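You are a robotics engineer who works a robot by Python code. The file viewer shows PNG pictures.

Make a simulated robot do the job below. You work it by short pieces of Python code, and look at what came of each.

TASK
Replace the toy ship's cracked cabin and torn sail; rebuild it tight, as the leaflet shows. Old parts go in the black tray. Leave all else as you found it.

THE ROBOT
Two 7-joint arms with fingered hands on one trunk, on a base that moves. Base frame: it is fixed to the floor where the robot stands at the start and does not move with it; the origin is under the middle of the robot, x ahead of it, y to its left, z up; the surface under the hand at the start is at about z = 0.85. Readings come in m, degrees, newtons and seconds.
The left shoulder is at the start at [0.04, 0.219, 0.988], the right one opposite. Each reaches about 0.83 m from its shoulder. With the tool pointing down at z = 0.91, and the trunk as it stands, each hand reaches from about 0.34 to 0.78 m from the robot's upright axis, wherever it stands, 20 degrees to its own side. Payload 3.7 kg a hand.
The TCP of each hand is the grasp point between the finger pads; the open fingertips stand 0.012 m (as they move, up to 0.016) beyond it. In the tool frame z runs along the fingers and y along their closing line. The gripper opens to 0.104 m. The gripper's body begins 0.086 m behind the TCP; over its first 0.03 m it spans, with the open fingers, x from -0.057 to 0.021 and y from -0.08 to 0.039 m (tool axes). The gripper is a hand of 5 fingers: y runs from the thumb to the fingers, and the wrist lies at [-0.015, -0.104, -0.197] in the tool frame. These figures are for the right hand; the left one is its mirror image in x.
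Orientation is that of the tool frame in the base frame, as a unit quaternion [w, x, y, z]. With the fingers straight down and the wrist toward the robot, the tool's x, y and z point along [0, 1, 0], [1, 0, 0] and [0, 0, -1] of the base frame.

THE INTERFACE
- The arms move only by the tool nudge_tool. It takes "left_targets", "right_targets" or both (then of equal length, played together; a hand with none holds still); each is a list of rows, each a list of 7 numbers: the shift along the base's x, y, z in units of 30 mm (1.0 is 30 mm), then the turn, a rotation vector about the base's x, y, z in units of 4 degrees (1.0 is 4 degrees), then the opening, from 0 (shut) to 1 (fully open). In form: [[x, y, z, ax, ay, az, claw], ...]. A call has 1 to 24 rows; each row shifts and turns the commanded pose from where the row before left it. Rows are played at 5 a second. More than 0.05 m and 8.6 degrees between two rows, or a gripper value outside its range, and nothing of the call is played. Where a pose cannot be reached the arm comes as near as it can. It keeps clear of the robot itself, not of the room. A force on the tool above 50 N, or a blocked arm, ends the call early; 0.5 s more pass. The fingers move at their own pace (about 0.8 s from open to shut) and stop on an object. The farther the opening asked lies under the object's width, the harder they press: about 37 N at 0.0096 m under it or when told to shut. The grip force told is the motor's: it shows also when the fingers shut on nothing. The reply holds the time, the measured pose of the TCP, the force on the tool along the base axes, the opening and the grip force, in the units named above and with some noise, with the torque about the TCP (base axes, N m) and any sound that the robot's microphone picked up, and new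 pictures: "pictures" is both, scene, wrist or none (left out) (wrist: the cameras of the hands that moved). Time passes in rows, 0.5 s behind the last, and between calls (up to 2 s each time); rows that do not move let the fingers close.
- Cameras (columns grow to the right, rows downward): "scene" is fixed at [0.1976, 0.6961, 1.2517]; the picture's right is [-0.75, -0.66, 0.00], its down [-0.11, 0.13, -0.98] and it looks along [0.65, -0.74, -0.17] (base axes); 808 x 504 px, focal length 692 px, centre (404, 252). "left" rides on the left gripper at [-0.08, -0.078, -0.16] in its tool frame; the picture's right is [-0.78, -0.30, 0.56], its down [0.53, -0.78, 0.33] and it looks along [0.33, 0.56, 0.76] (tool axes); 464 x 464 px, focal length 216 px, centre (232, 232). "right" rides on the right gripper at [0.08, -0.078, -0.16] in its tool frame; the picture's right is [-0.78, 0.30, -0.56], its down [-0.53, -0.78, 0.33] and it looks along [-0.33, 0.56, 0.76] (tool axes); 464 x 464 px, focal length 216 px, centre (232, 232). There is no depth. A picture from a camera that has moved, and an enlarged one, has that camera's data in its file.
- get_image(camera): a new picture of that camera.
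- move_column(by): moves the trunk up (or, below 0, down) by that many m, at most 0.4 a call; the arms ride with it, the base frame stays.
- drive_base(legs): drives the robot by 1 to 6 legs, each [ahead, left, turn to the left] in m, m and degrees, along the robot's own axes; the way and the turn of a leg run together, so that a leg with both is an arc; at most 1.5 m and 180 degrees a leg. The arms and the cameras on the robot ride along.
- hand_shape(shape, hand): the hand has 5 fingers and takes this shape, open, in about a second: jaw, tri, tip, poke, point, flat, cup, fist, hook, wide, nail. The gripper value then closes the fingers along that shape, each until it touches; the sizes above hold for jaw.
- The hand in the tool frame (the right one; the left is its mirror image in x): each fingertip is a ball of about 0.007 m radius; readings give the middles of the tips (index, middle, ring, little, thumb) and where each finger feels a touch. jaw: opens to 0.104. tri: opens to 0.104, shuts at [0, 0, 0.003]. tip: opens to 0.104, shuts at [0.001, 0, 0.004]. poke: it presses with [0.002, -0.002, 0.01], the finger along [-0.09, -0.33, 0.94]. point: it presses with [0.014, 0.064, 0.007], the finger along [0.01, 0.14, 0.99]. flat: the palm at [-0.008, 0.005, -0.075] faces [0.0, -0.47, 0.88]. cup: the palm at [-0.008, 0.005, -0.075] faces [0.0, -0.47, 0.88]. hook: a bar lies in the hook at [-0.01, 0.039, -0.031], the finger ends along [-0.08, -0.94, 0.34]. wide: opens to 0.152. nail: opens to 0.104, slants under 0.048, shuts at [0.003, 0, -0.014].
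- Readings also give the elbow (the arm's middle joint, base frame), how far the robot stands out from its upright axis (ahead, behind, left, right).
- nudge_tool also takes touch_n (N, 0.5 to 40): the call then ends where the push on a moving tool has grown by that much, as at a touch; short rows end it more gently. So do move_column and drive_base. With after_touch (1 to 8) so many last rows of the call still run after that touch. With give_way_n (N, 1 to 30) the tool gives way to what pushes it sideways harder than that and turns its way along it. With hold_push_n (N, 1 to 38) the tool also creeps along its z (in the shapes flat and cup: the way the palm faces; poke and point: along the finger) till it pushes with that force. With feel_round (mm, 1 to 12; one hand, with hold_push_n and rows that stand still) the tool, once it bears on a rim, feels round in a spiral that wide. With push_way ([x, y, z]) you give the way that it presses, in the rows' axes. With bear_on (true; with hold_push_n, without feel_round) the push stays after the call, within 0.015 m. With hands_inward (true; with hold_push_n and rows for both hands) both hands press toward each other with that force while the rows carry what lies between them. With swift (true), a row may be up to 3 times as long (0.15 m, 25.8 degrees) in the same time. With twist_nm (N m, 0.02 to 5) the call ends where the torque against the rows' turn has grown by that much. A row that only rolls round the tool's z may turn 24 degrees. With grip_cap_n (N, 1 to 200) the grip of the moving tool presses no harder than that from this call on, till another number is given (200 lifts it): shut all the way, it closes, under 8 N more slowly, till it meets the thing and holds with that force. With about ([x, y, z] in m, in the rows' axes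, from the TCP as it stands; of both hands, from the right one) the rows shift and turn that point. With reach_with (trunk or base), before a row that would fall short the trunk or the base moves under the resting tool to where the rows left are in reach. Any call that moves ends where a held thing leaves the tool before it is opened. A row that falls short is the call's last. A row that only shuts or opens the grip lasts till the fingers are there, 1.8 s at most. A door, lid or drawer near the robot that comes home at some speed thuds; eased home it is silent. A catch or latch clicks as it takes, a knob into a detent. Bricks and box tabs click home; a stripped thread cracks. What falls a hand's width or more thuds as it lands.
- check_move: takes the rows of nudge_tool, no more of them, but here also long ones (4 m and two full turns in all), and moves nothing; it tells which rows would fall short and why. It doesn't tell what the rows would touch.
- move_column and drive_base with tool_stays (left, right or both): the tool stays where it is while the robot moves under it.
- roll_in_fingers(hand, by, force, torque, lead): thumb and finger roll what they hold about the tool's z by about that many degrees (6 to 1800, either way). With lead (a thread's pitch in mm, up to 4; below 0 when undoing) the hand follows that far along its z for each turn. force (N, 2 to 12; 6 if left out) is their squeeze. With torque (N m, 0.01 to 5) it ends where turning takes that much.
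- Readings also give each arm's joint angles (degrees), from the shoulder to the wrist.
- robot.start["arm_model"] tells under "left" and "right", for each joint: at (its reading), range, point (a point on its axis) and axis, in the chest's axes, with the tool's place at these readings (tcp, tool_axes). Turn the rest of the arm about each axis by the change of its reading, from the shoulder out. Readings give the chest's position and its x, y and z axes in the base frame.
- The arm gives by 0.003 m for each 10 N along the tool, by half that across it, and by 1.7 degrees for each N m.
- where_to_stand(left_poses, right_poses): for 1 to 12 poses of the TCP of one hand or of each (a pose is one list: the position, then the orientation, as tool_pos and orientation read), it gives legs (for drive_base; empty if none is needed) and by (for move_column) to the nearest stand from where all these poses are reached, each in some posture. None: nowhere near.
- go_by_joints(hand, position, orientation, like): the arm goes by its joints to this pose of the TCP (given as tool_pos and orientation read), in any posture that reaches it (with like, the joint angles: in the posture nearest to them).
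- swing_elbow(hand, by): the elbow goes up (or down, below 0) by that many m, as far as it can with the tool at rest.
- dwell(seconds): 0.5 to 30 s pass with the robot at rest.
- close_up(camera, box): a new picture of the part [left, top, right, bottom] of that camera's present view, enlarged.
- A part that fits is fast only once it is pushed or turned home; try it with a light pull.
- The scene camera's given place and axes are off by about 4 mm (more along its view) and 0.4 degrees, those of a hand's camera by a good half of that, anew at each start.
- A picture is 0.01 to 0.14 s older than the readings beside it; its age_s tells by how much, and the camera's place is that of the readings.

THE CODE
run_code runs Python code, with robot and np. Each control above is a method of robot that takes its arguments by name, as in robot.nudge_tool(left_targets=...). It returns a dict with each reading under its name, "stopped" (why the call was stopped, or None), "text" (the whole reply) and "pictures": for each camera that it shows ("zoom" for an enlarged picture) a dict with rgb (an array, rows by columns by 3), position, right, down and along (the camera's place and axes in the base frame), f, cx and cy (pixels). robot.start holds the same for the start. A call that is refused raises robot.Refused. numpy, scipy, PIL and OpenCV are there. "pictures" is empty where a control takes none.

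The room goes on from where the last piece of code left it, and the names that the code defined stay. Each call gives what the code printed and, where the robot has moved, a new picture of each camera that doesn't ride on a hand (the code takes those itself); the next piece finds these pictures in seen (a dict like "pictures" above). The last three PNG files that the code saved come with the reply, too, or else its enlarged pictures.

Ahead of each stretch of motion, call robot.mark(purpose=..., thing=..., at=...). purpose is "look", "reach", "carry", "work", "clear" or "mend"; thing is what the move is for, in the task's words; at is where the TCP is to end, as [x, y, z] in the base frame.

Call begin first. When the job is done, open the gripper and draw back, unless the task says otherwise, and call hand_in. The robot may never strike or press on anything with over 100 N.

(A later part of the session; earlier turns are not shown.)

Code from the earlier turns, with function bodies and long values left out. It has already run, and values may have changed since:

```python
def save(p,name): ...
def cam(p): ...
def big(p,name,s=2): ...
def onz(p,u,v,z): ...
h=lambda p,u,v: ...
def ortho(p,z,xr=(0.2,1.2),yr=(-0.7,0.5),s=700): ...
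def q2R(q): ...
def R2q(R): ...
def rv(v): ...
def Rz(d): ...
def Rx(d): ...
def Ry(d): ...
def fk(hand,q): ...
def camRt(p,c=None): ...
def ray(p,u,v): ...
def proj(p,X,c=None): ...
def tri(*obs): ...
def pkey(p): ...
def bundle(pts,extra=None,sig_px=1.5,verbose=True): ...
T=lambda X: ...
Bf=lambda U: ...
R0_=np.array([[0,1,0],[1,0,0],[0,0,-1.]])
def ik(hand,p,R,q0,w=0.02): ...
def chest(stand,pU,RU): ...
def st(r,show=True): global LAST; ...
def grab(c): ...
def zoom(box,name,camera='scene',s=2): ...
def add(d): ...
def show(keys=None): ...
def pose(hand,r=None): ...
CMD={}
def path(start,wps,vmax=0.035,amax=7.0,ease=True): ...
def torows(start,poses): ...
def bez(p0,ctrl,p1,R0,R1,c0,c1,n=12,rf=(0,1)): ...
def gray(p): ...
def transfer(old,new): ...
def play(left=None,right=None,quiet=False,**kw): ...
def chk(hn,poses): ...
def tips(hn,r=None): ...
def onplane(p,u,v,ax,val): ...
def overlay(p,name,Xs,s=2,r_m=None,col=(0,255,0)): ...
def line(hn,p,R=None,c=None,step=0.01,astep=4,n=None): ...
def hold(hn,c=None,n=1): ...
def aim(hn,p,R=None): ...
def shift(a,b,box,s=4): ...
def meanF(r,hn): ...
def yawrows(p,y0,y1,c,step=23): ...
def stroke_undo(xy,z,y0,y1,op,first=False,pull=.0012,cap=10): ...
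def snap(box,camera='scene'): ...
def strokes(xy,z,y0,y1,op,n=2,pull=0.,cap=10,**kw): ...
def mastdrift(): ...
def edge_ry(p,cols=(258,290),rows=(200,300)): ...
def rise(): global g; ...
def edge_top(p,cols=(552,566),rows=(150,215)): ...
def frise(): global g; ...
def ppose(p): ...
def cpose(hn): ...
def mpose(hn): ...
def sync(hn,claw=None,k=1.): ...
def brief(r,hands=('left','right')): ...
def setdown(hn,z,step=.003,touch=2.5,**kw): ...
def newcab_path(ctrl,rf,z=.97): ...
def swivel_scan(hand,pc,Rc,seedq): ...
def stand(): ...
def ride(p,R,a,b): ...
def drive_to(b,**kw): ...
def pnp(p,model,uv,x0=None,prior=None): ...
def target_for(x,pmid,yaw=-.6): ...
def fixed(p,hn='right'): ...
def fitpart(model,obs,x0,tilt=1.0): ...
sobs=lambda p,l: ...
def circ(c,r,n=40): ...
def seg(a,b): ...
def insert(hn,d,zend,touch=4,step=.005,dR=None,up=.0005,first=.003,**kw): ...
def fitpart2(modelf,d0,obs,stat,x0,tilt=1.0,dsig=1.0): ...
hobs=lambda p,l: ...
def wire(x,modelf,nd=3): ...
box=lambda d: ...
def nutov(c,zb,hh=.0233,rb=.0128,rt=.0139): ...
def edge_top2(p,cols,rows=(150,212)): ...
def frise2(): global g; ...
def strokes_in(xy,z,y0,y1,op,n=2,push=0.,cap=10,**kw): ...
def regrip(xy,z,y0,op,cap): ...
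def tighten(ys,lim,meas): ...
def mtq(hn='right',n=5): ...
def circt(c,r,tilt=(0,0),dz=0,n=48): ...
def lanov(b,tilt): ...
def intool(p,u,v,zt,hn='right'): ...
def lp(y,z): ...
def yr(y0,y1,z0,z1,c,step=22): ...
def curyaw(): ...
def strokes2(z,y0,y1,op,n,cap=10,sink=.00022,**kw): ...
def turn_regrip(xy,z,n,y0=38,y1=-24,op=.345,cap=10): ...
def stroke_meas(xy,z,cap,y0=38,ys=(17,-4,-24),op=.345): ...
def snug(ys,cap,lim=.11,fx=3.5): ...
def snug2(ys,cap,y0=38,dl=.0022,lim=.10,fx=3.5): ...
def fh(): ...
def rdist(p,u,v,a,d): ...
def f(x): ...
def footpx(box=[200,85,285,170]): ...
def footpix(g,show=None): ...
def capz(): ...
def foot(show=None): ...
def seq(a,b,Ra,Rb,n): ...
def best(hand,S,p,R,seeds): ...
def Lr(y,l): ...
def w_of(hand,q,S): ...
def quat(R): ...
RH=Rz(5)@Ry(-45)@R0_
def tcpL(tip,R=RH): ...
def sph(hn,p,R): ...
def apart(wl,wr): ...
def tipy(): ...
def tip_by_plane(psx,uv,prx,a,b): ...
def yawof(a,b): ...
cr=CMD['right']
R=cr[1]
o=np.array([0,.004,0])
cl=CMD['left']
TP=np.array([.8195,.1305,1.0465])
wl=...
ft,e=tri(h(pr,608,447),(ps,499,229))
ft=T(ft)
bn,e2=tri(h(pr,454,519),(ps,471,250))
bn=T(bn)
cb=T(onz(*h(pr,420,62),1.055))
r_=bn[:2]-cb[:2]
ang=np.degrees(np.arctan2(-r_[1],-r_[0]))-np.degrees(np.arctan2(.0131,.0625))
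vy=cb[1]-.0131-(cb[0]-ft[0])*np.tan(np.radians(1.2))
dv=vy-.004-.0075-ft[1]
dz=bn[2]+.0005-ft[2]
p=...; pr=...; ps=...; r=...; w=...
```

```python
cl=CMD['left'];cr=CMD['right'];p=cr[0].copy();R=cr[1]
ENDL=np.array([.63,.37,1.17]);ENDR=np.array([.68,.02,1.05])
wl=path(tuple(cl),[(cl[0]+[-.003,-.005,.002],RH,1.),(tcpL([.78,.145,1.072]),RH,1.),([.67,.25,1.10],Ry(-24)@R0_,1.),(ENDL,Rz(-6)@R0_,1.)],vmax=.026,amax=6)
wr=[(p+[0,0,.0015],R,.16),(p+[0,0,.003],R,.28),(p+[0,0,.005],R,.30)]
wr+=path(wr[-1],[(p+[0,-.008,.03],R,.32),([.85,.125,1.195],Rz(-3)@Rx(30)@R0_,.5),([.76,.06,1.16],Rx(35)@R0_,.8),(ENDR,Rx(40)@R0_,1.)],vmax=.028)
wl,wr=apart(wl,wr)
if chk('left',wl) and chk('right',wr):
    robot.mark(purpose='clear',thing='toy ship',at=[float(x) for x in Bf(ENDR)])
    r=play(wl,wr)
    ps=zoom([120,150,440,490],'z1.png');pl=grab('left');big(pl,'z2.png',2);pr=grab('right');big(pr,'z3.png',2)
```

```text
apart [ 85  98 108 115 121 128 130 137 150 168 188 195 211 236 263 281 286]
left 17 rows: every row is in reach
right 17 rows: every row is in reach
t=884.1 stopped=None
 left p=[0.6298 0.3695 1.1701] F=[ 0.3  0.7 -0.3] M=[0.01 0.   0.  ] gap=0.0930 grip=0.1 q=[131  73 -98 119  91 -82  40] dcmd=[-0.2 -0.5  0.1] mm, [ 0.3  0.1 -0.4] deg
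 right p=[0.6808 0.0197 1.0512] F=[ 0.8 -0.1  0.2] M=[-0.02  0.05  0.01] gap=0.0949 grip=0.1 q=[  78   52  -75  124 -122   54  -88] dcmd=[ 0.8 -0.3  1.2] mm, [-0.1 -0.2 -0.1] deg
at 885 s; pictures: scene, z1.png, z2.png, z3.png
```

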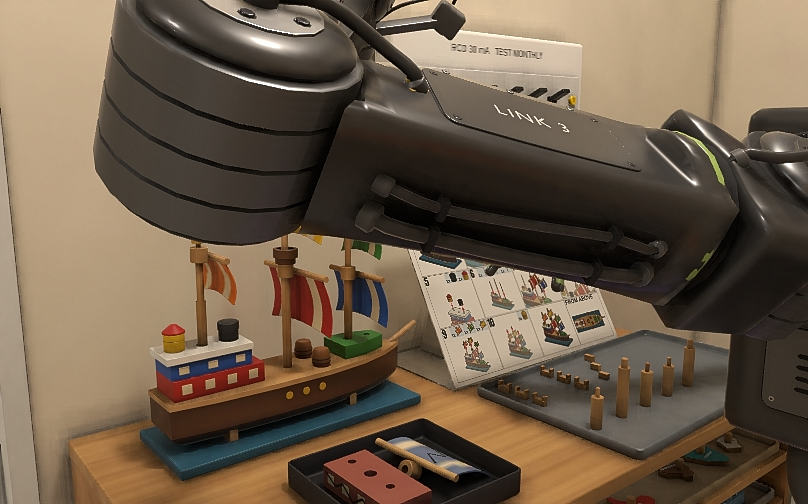

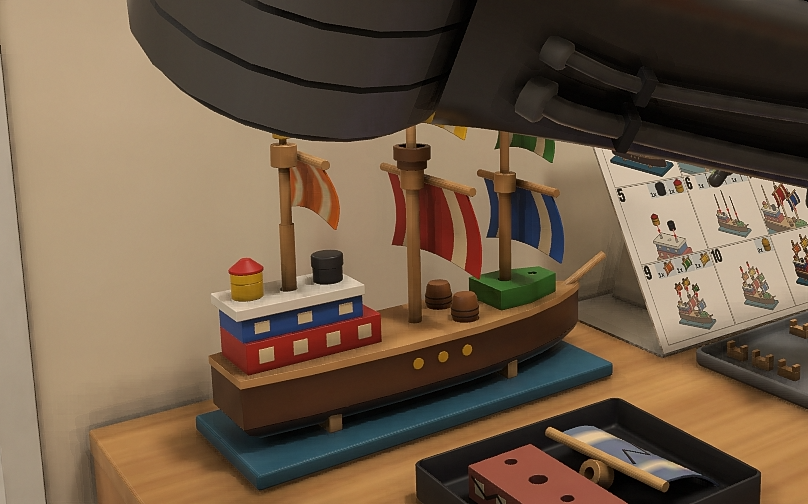

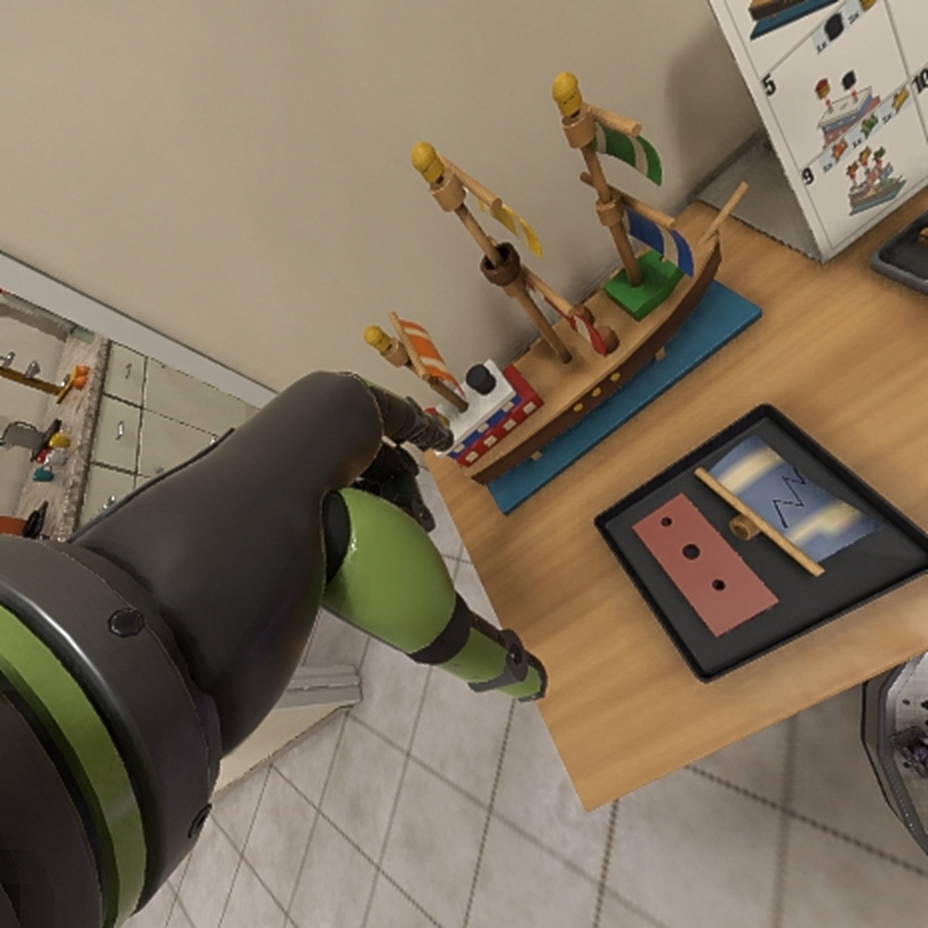

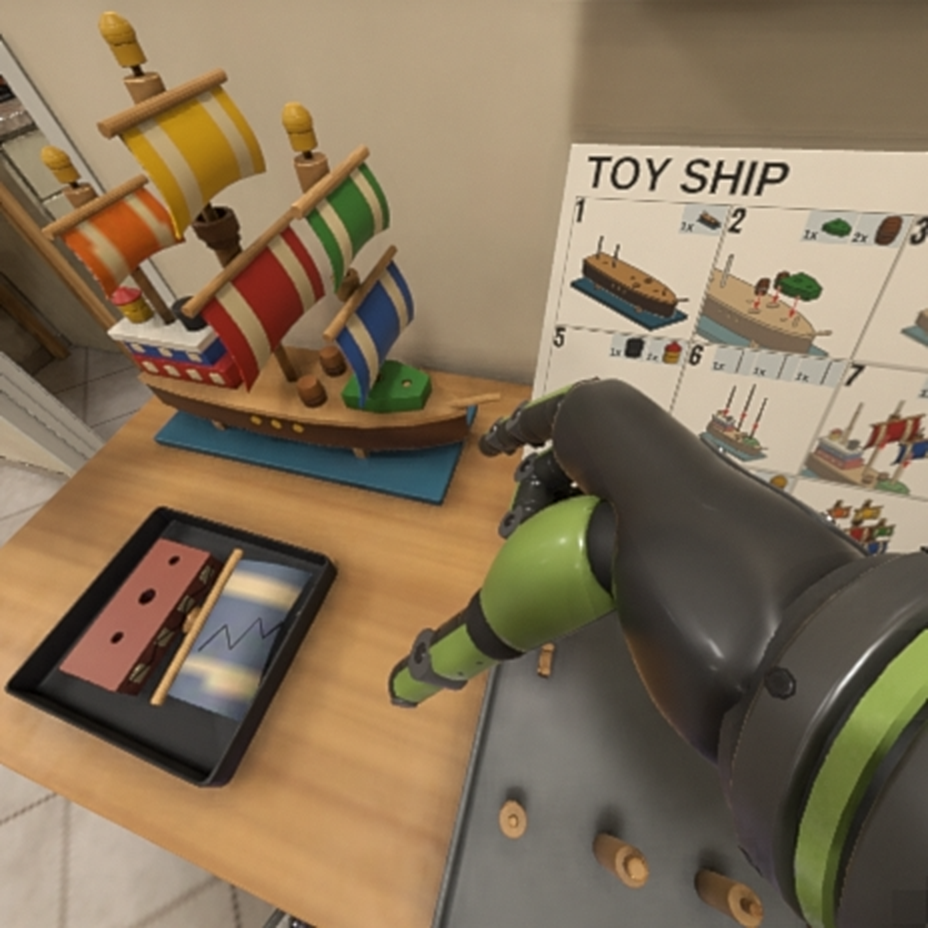

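```python
r=st(robot.dwell(seconds=2.),False)
plZ=zoom([165,25,385,245],'z2.png','left');prZ=zoom([10,0,230,220],'z3.png','right');psZ=zoom([135,235,405,405],'z1.png')
```

```text
at 890 s; pictures: scene, z2.png, z3.png, z1.png
```

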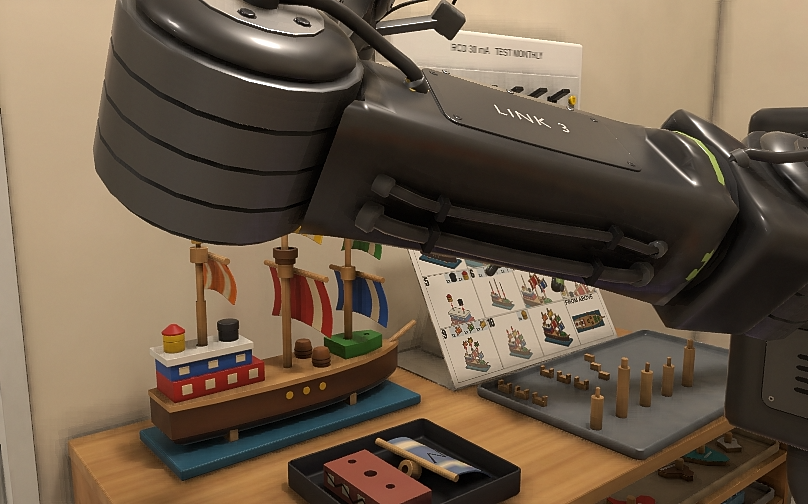

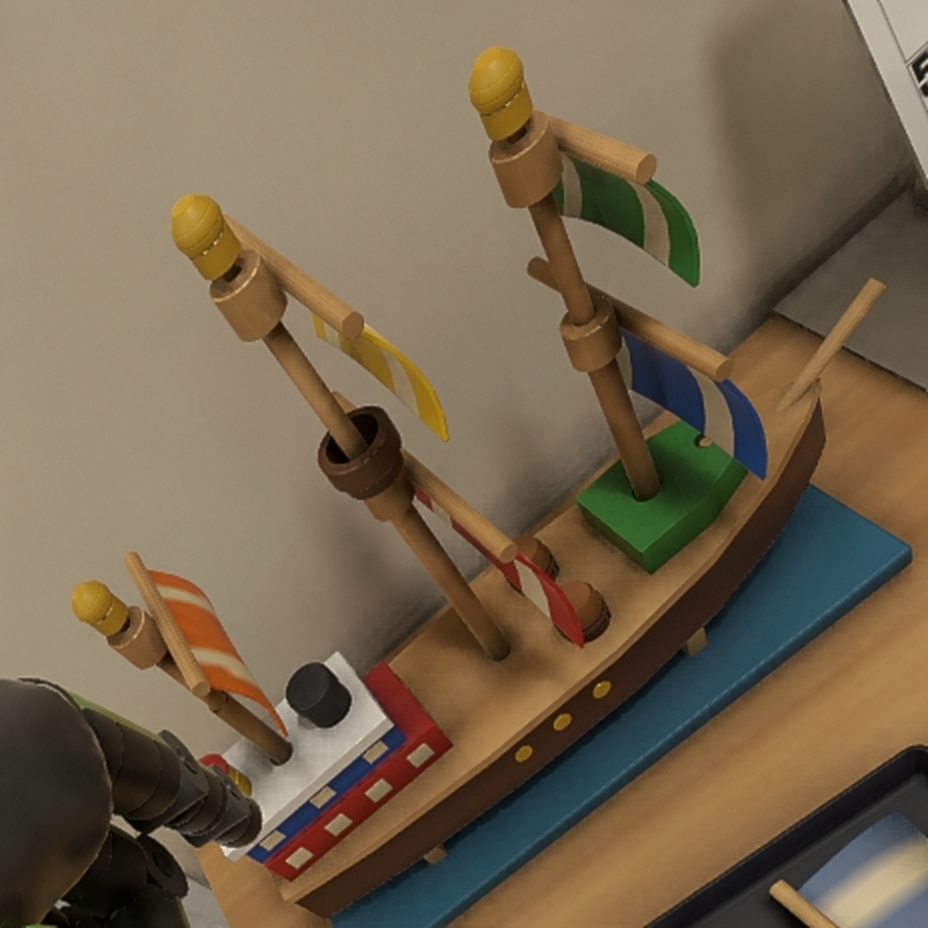

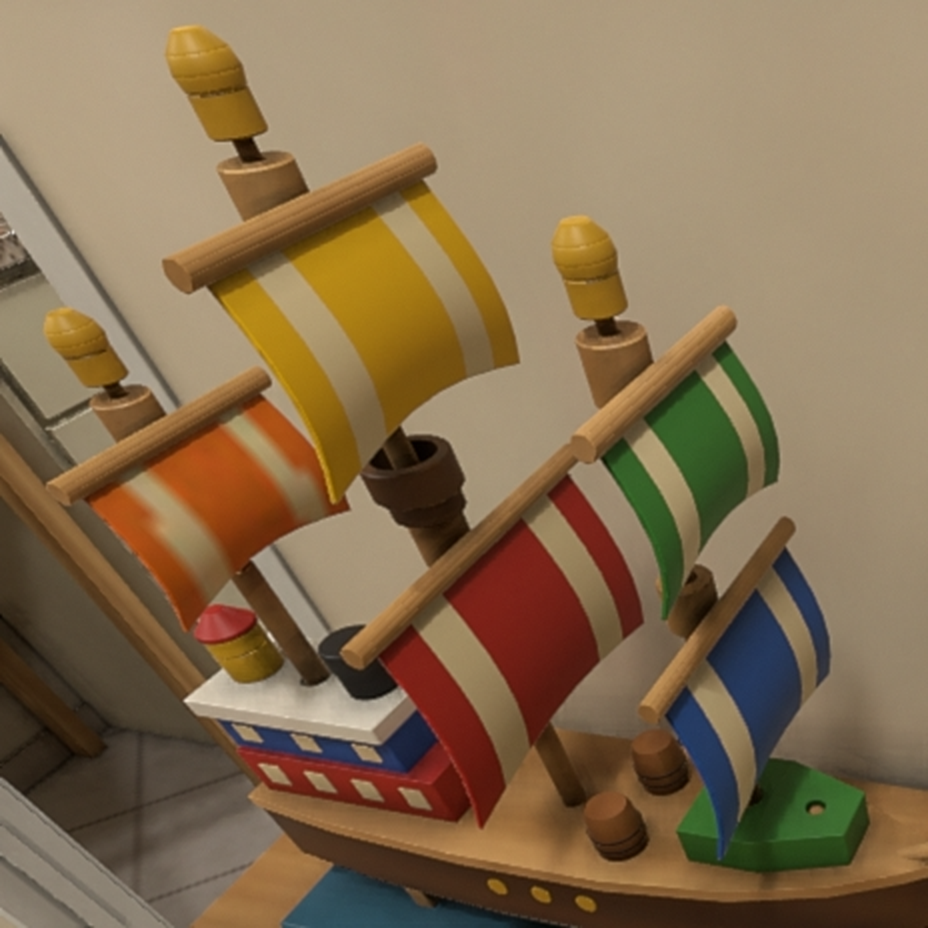

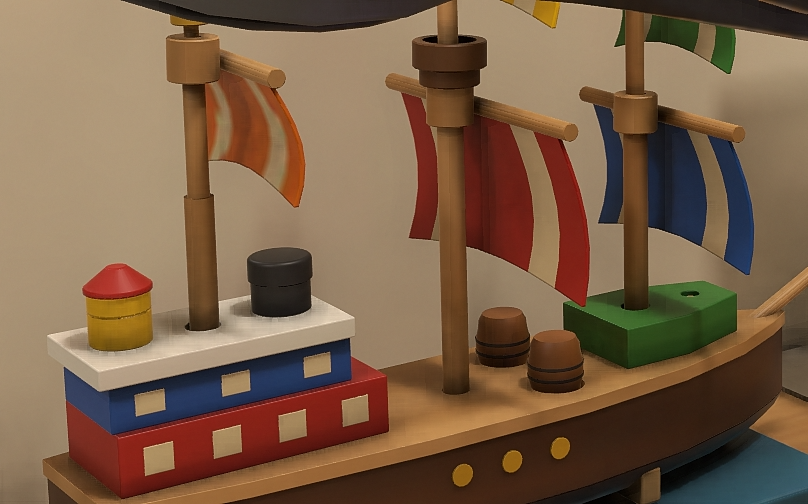

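Request:
hand_in()

```text
Handed in.
```

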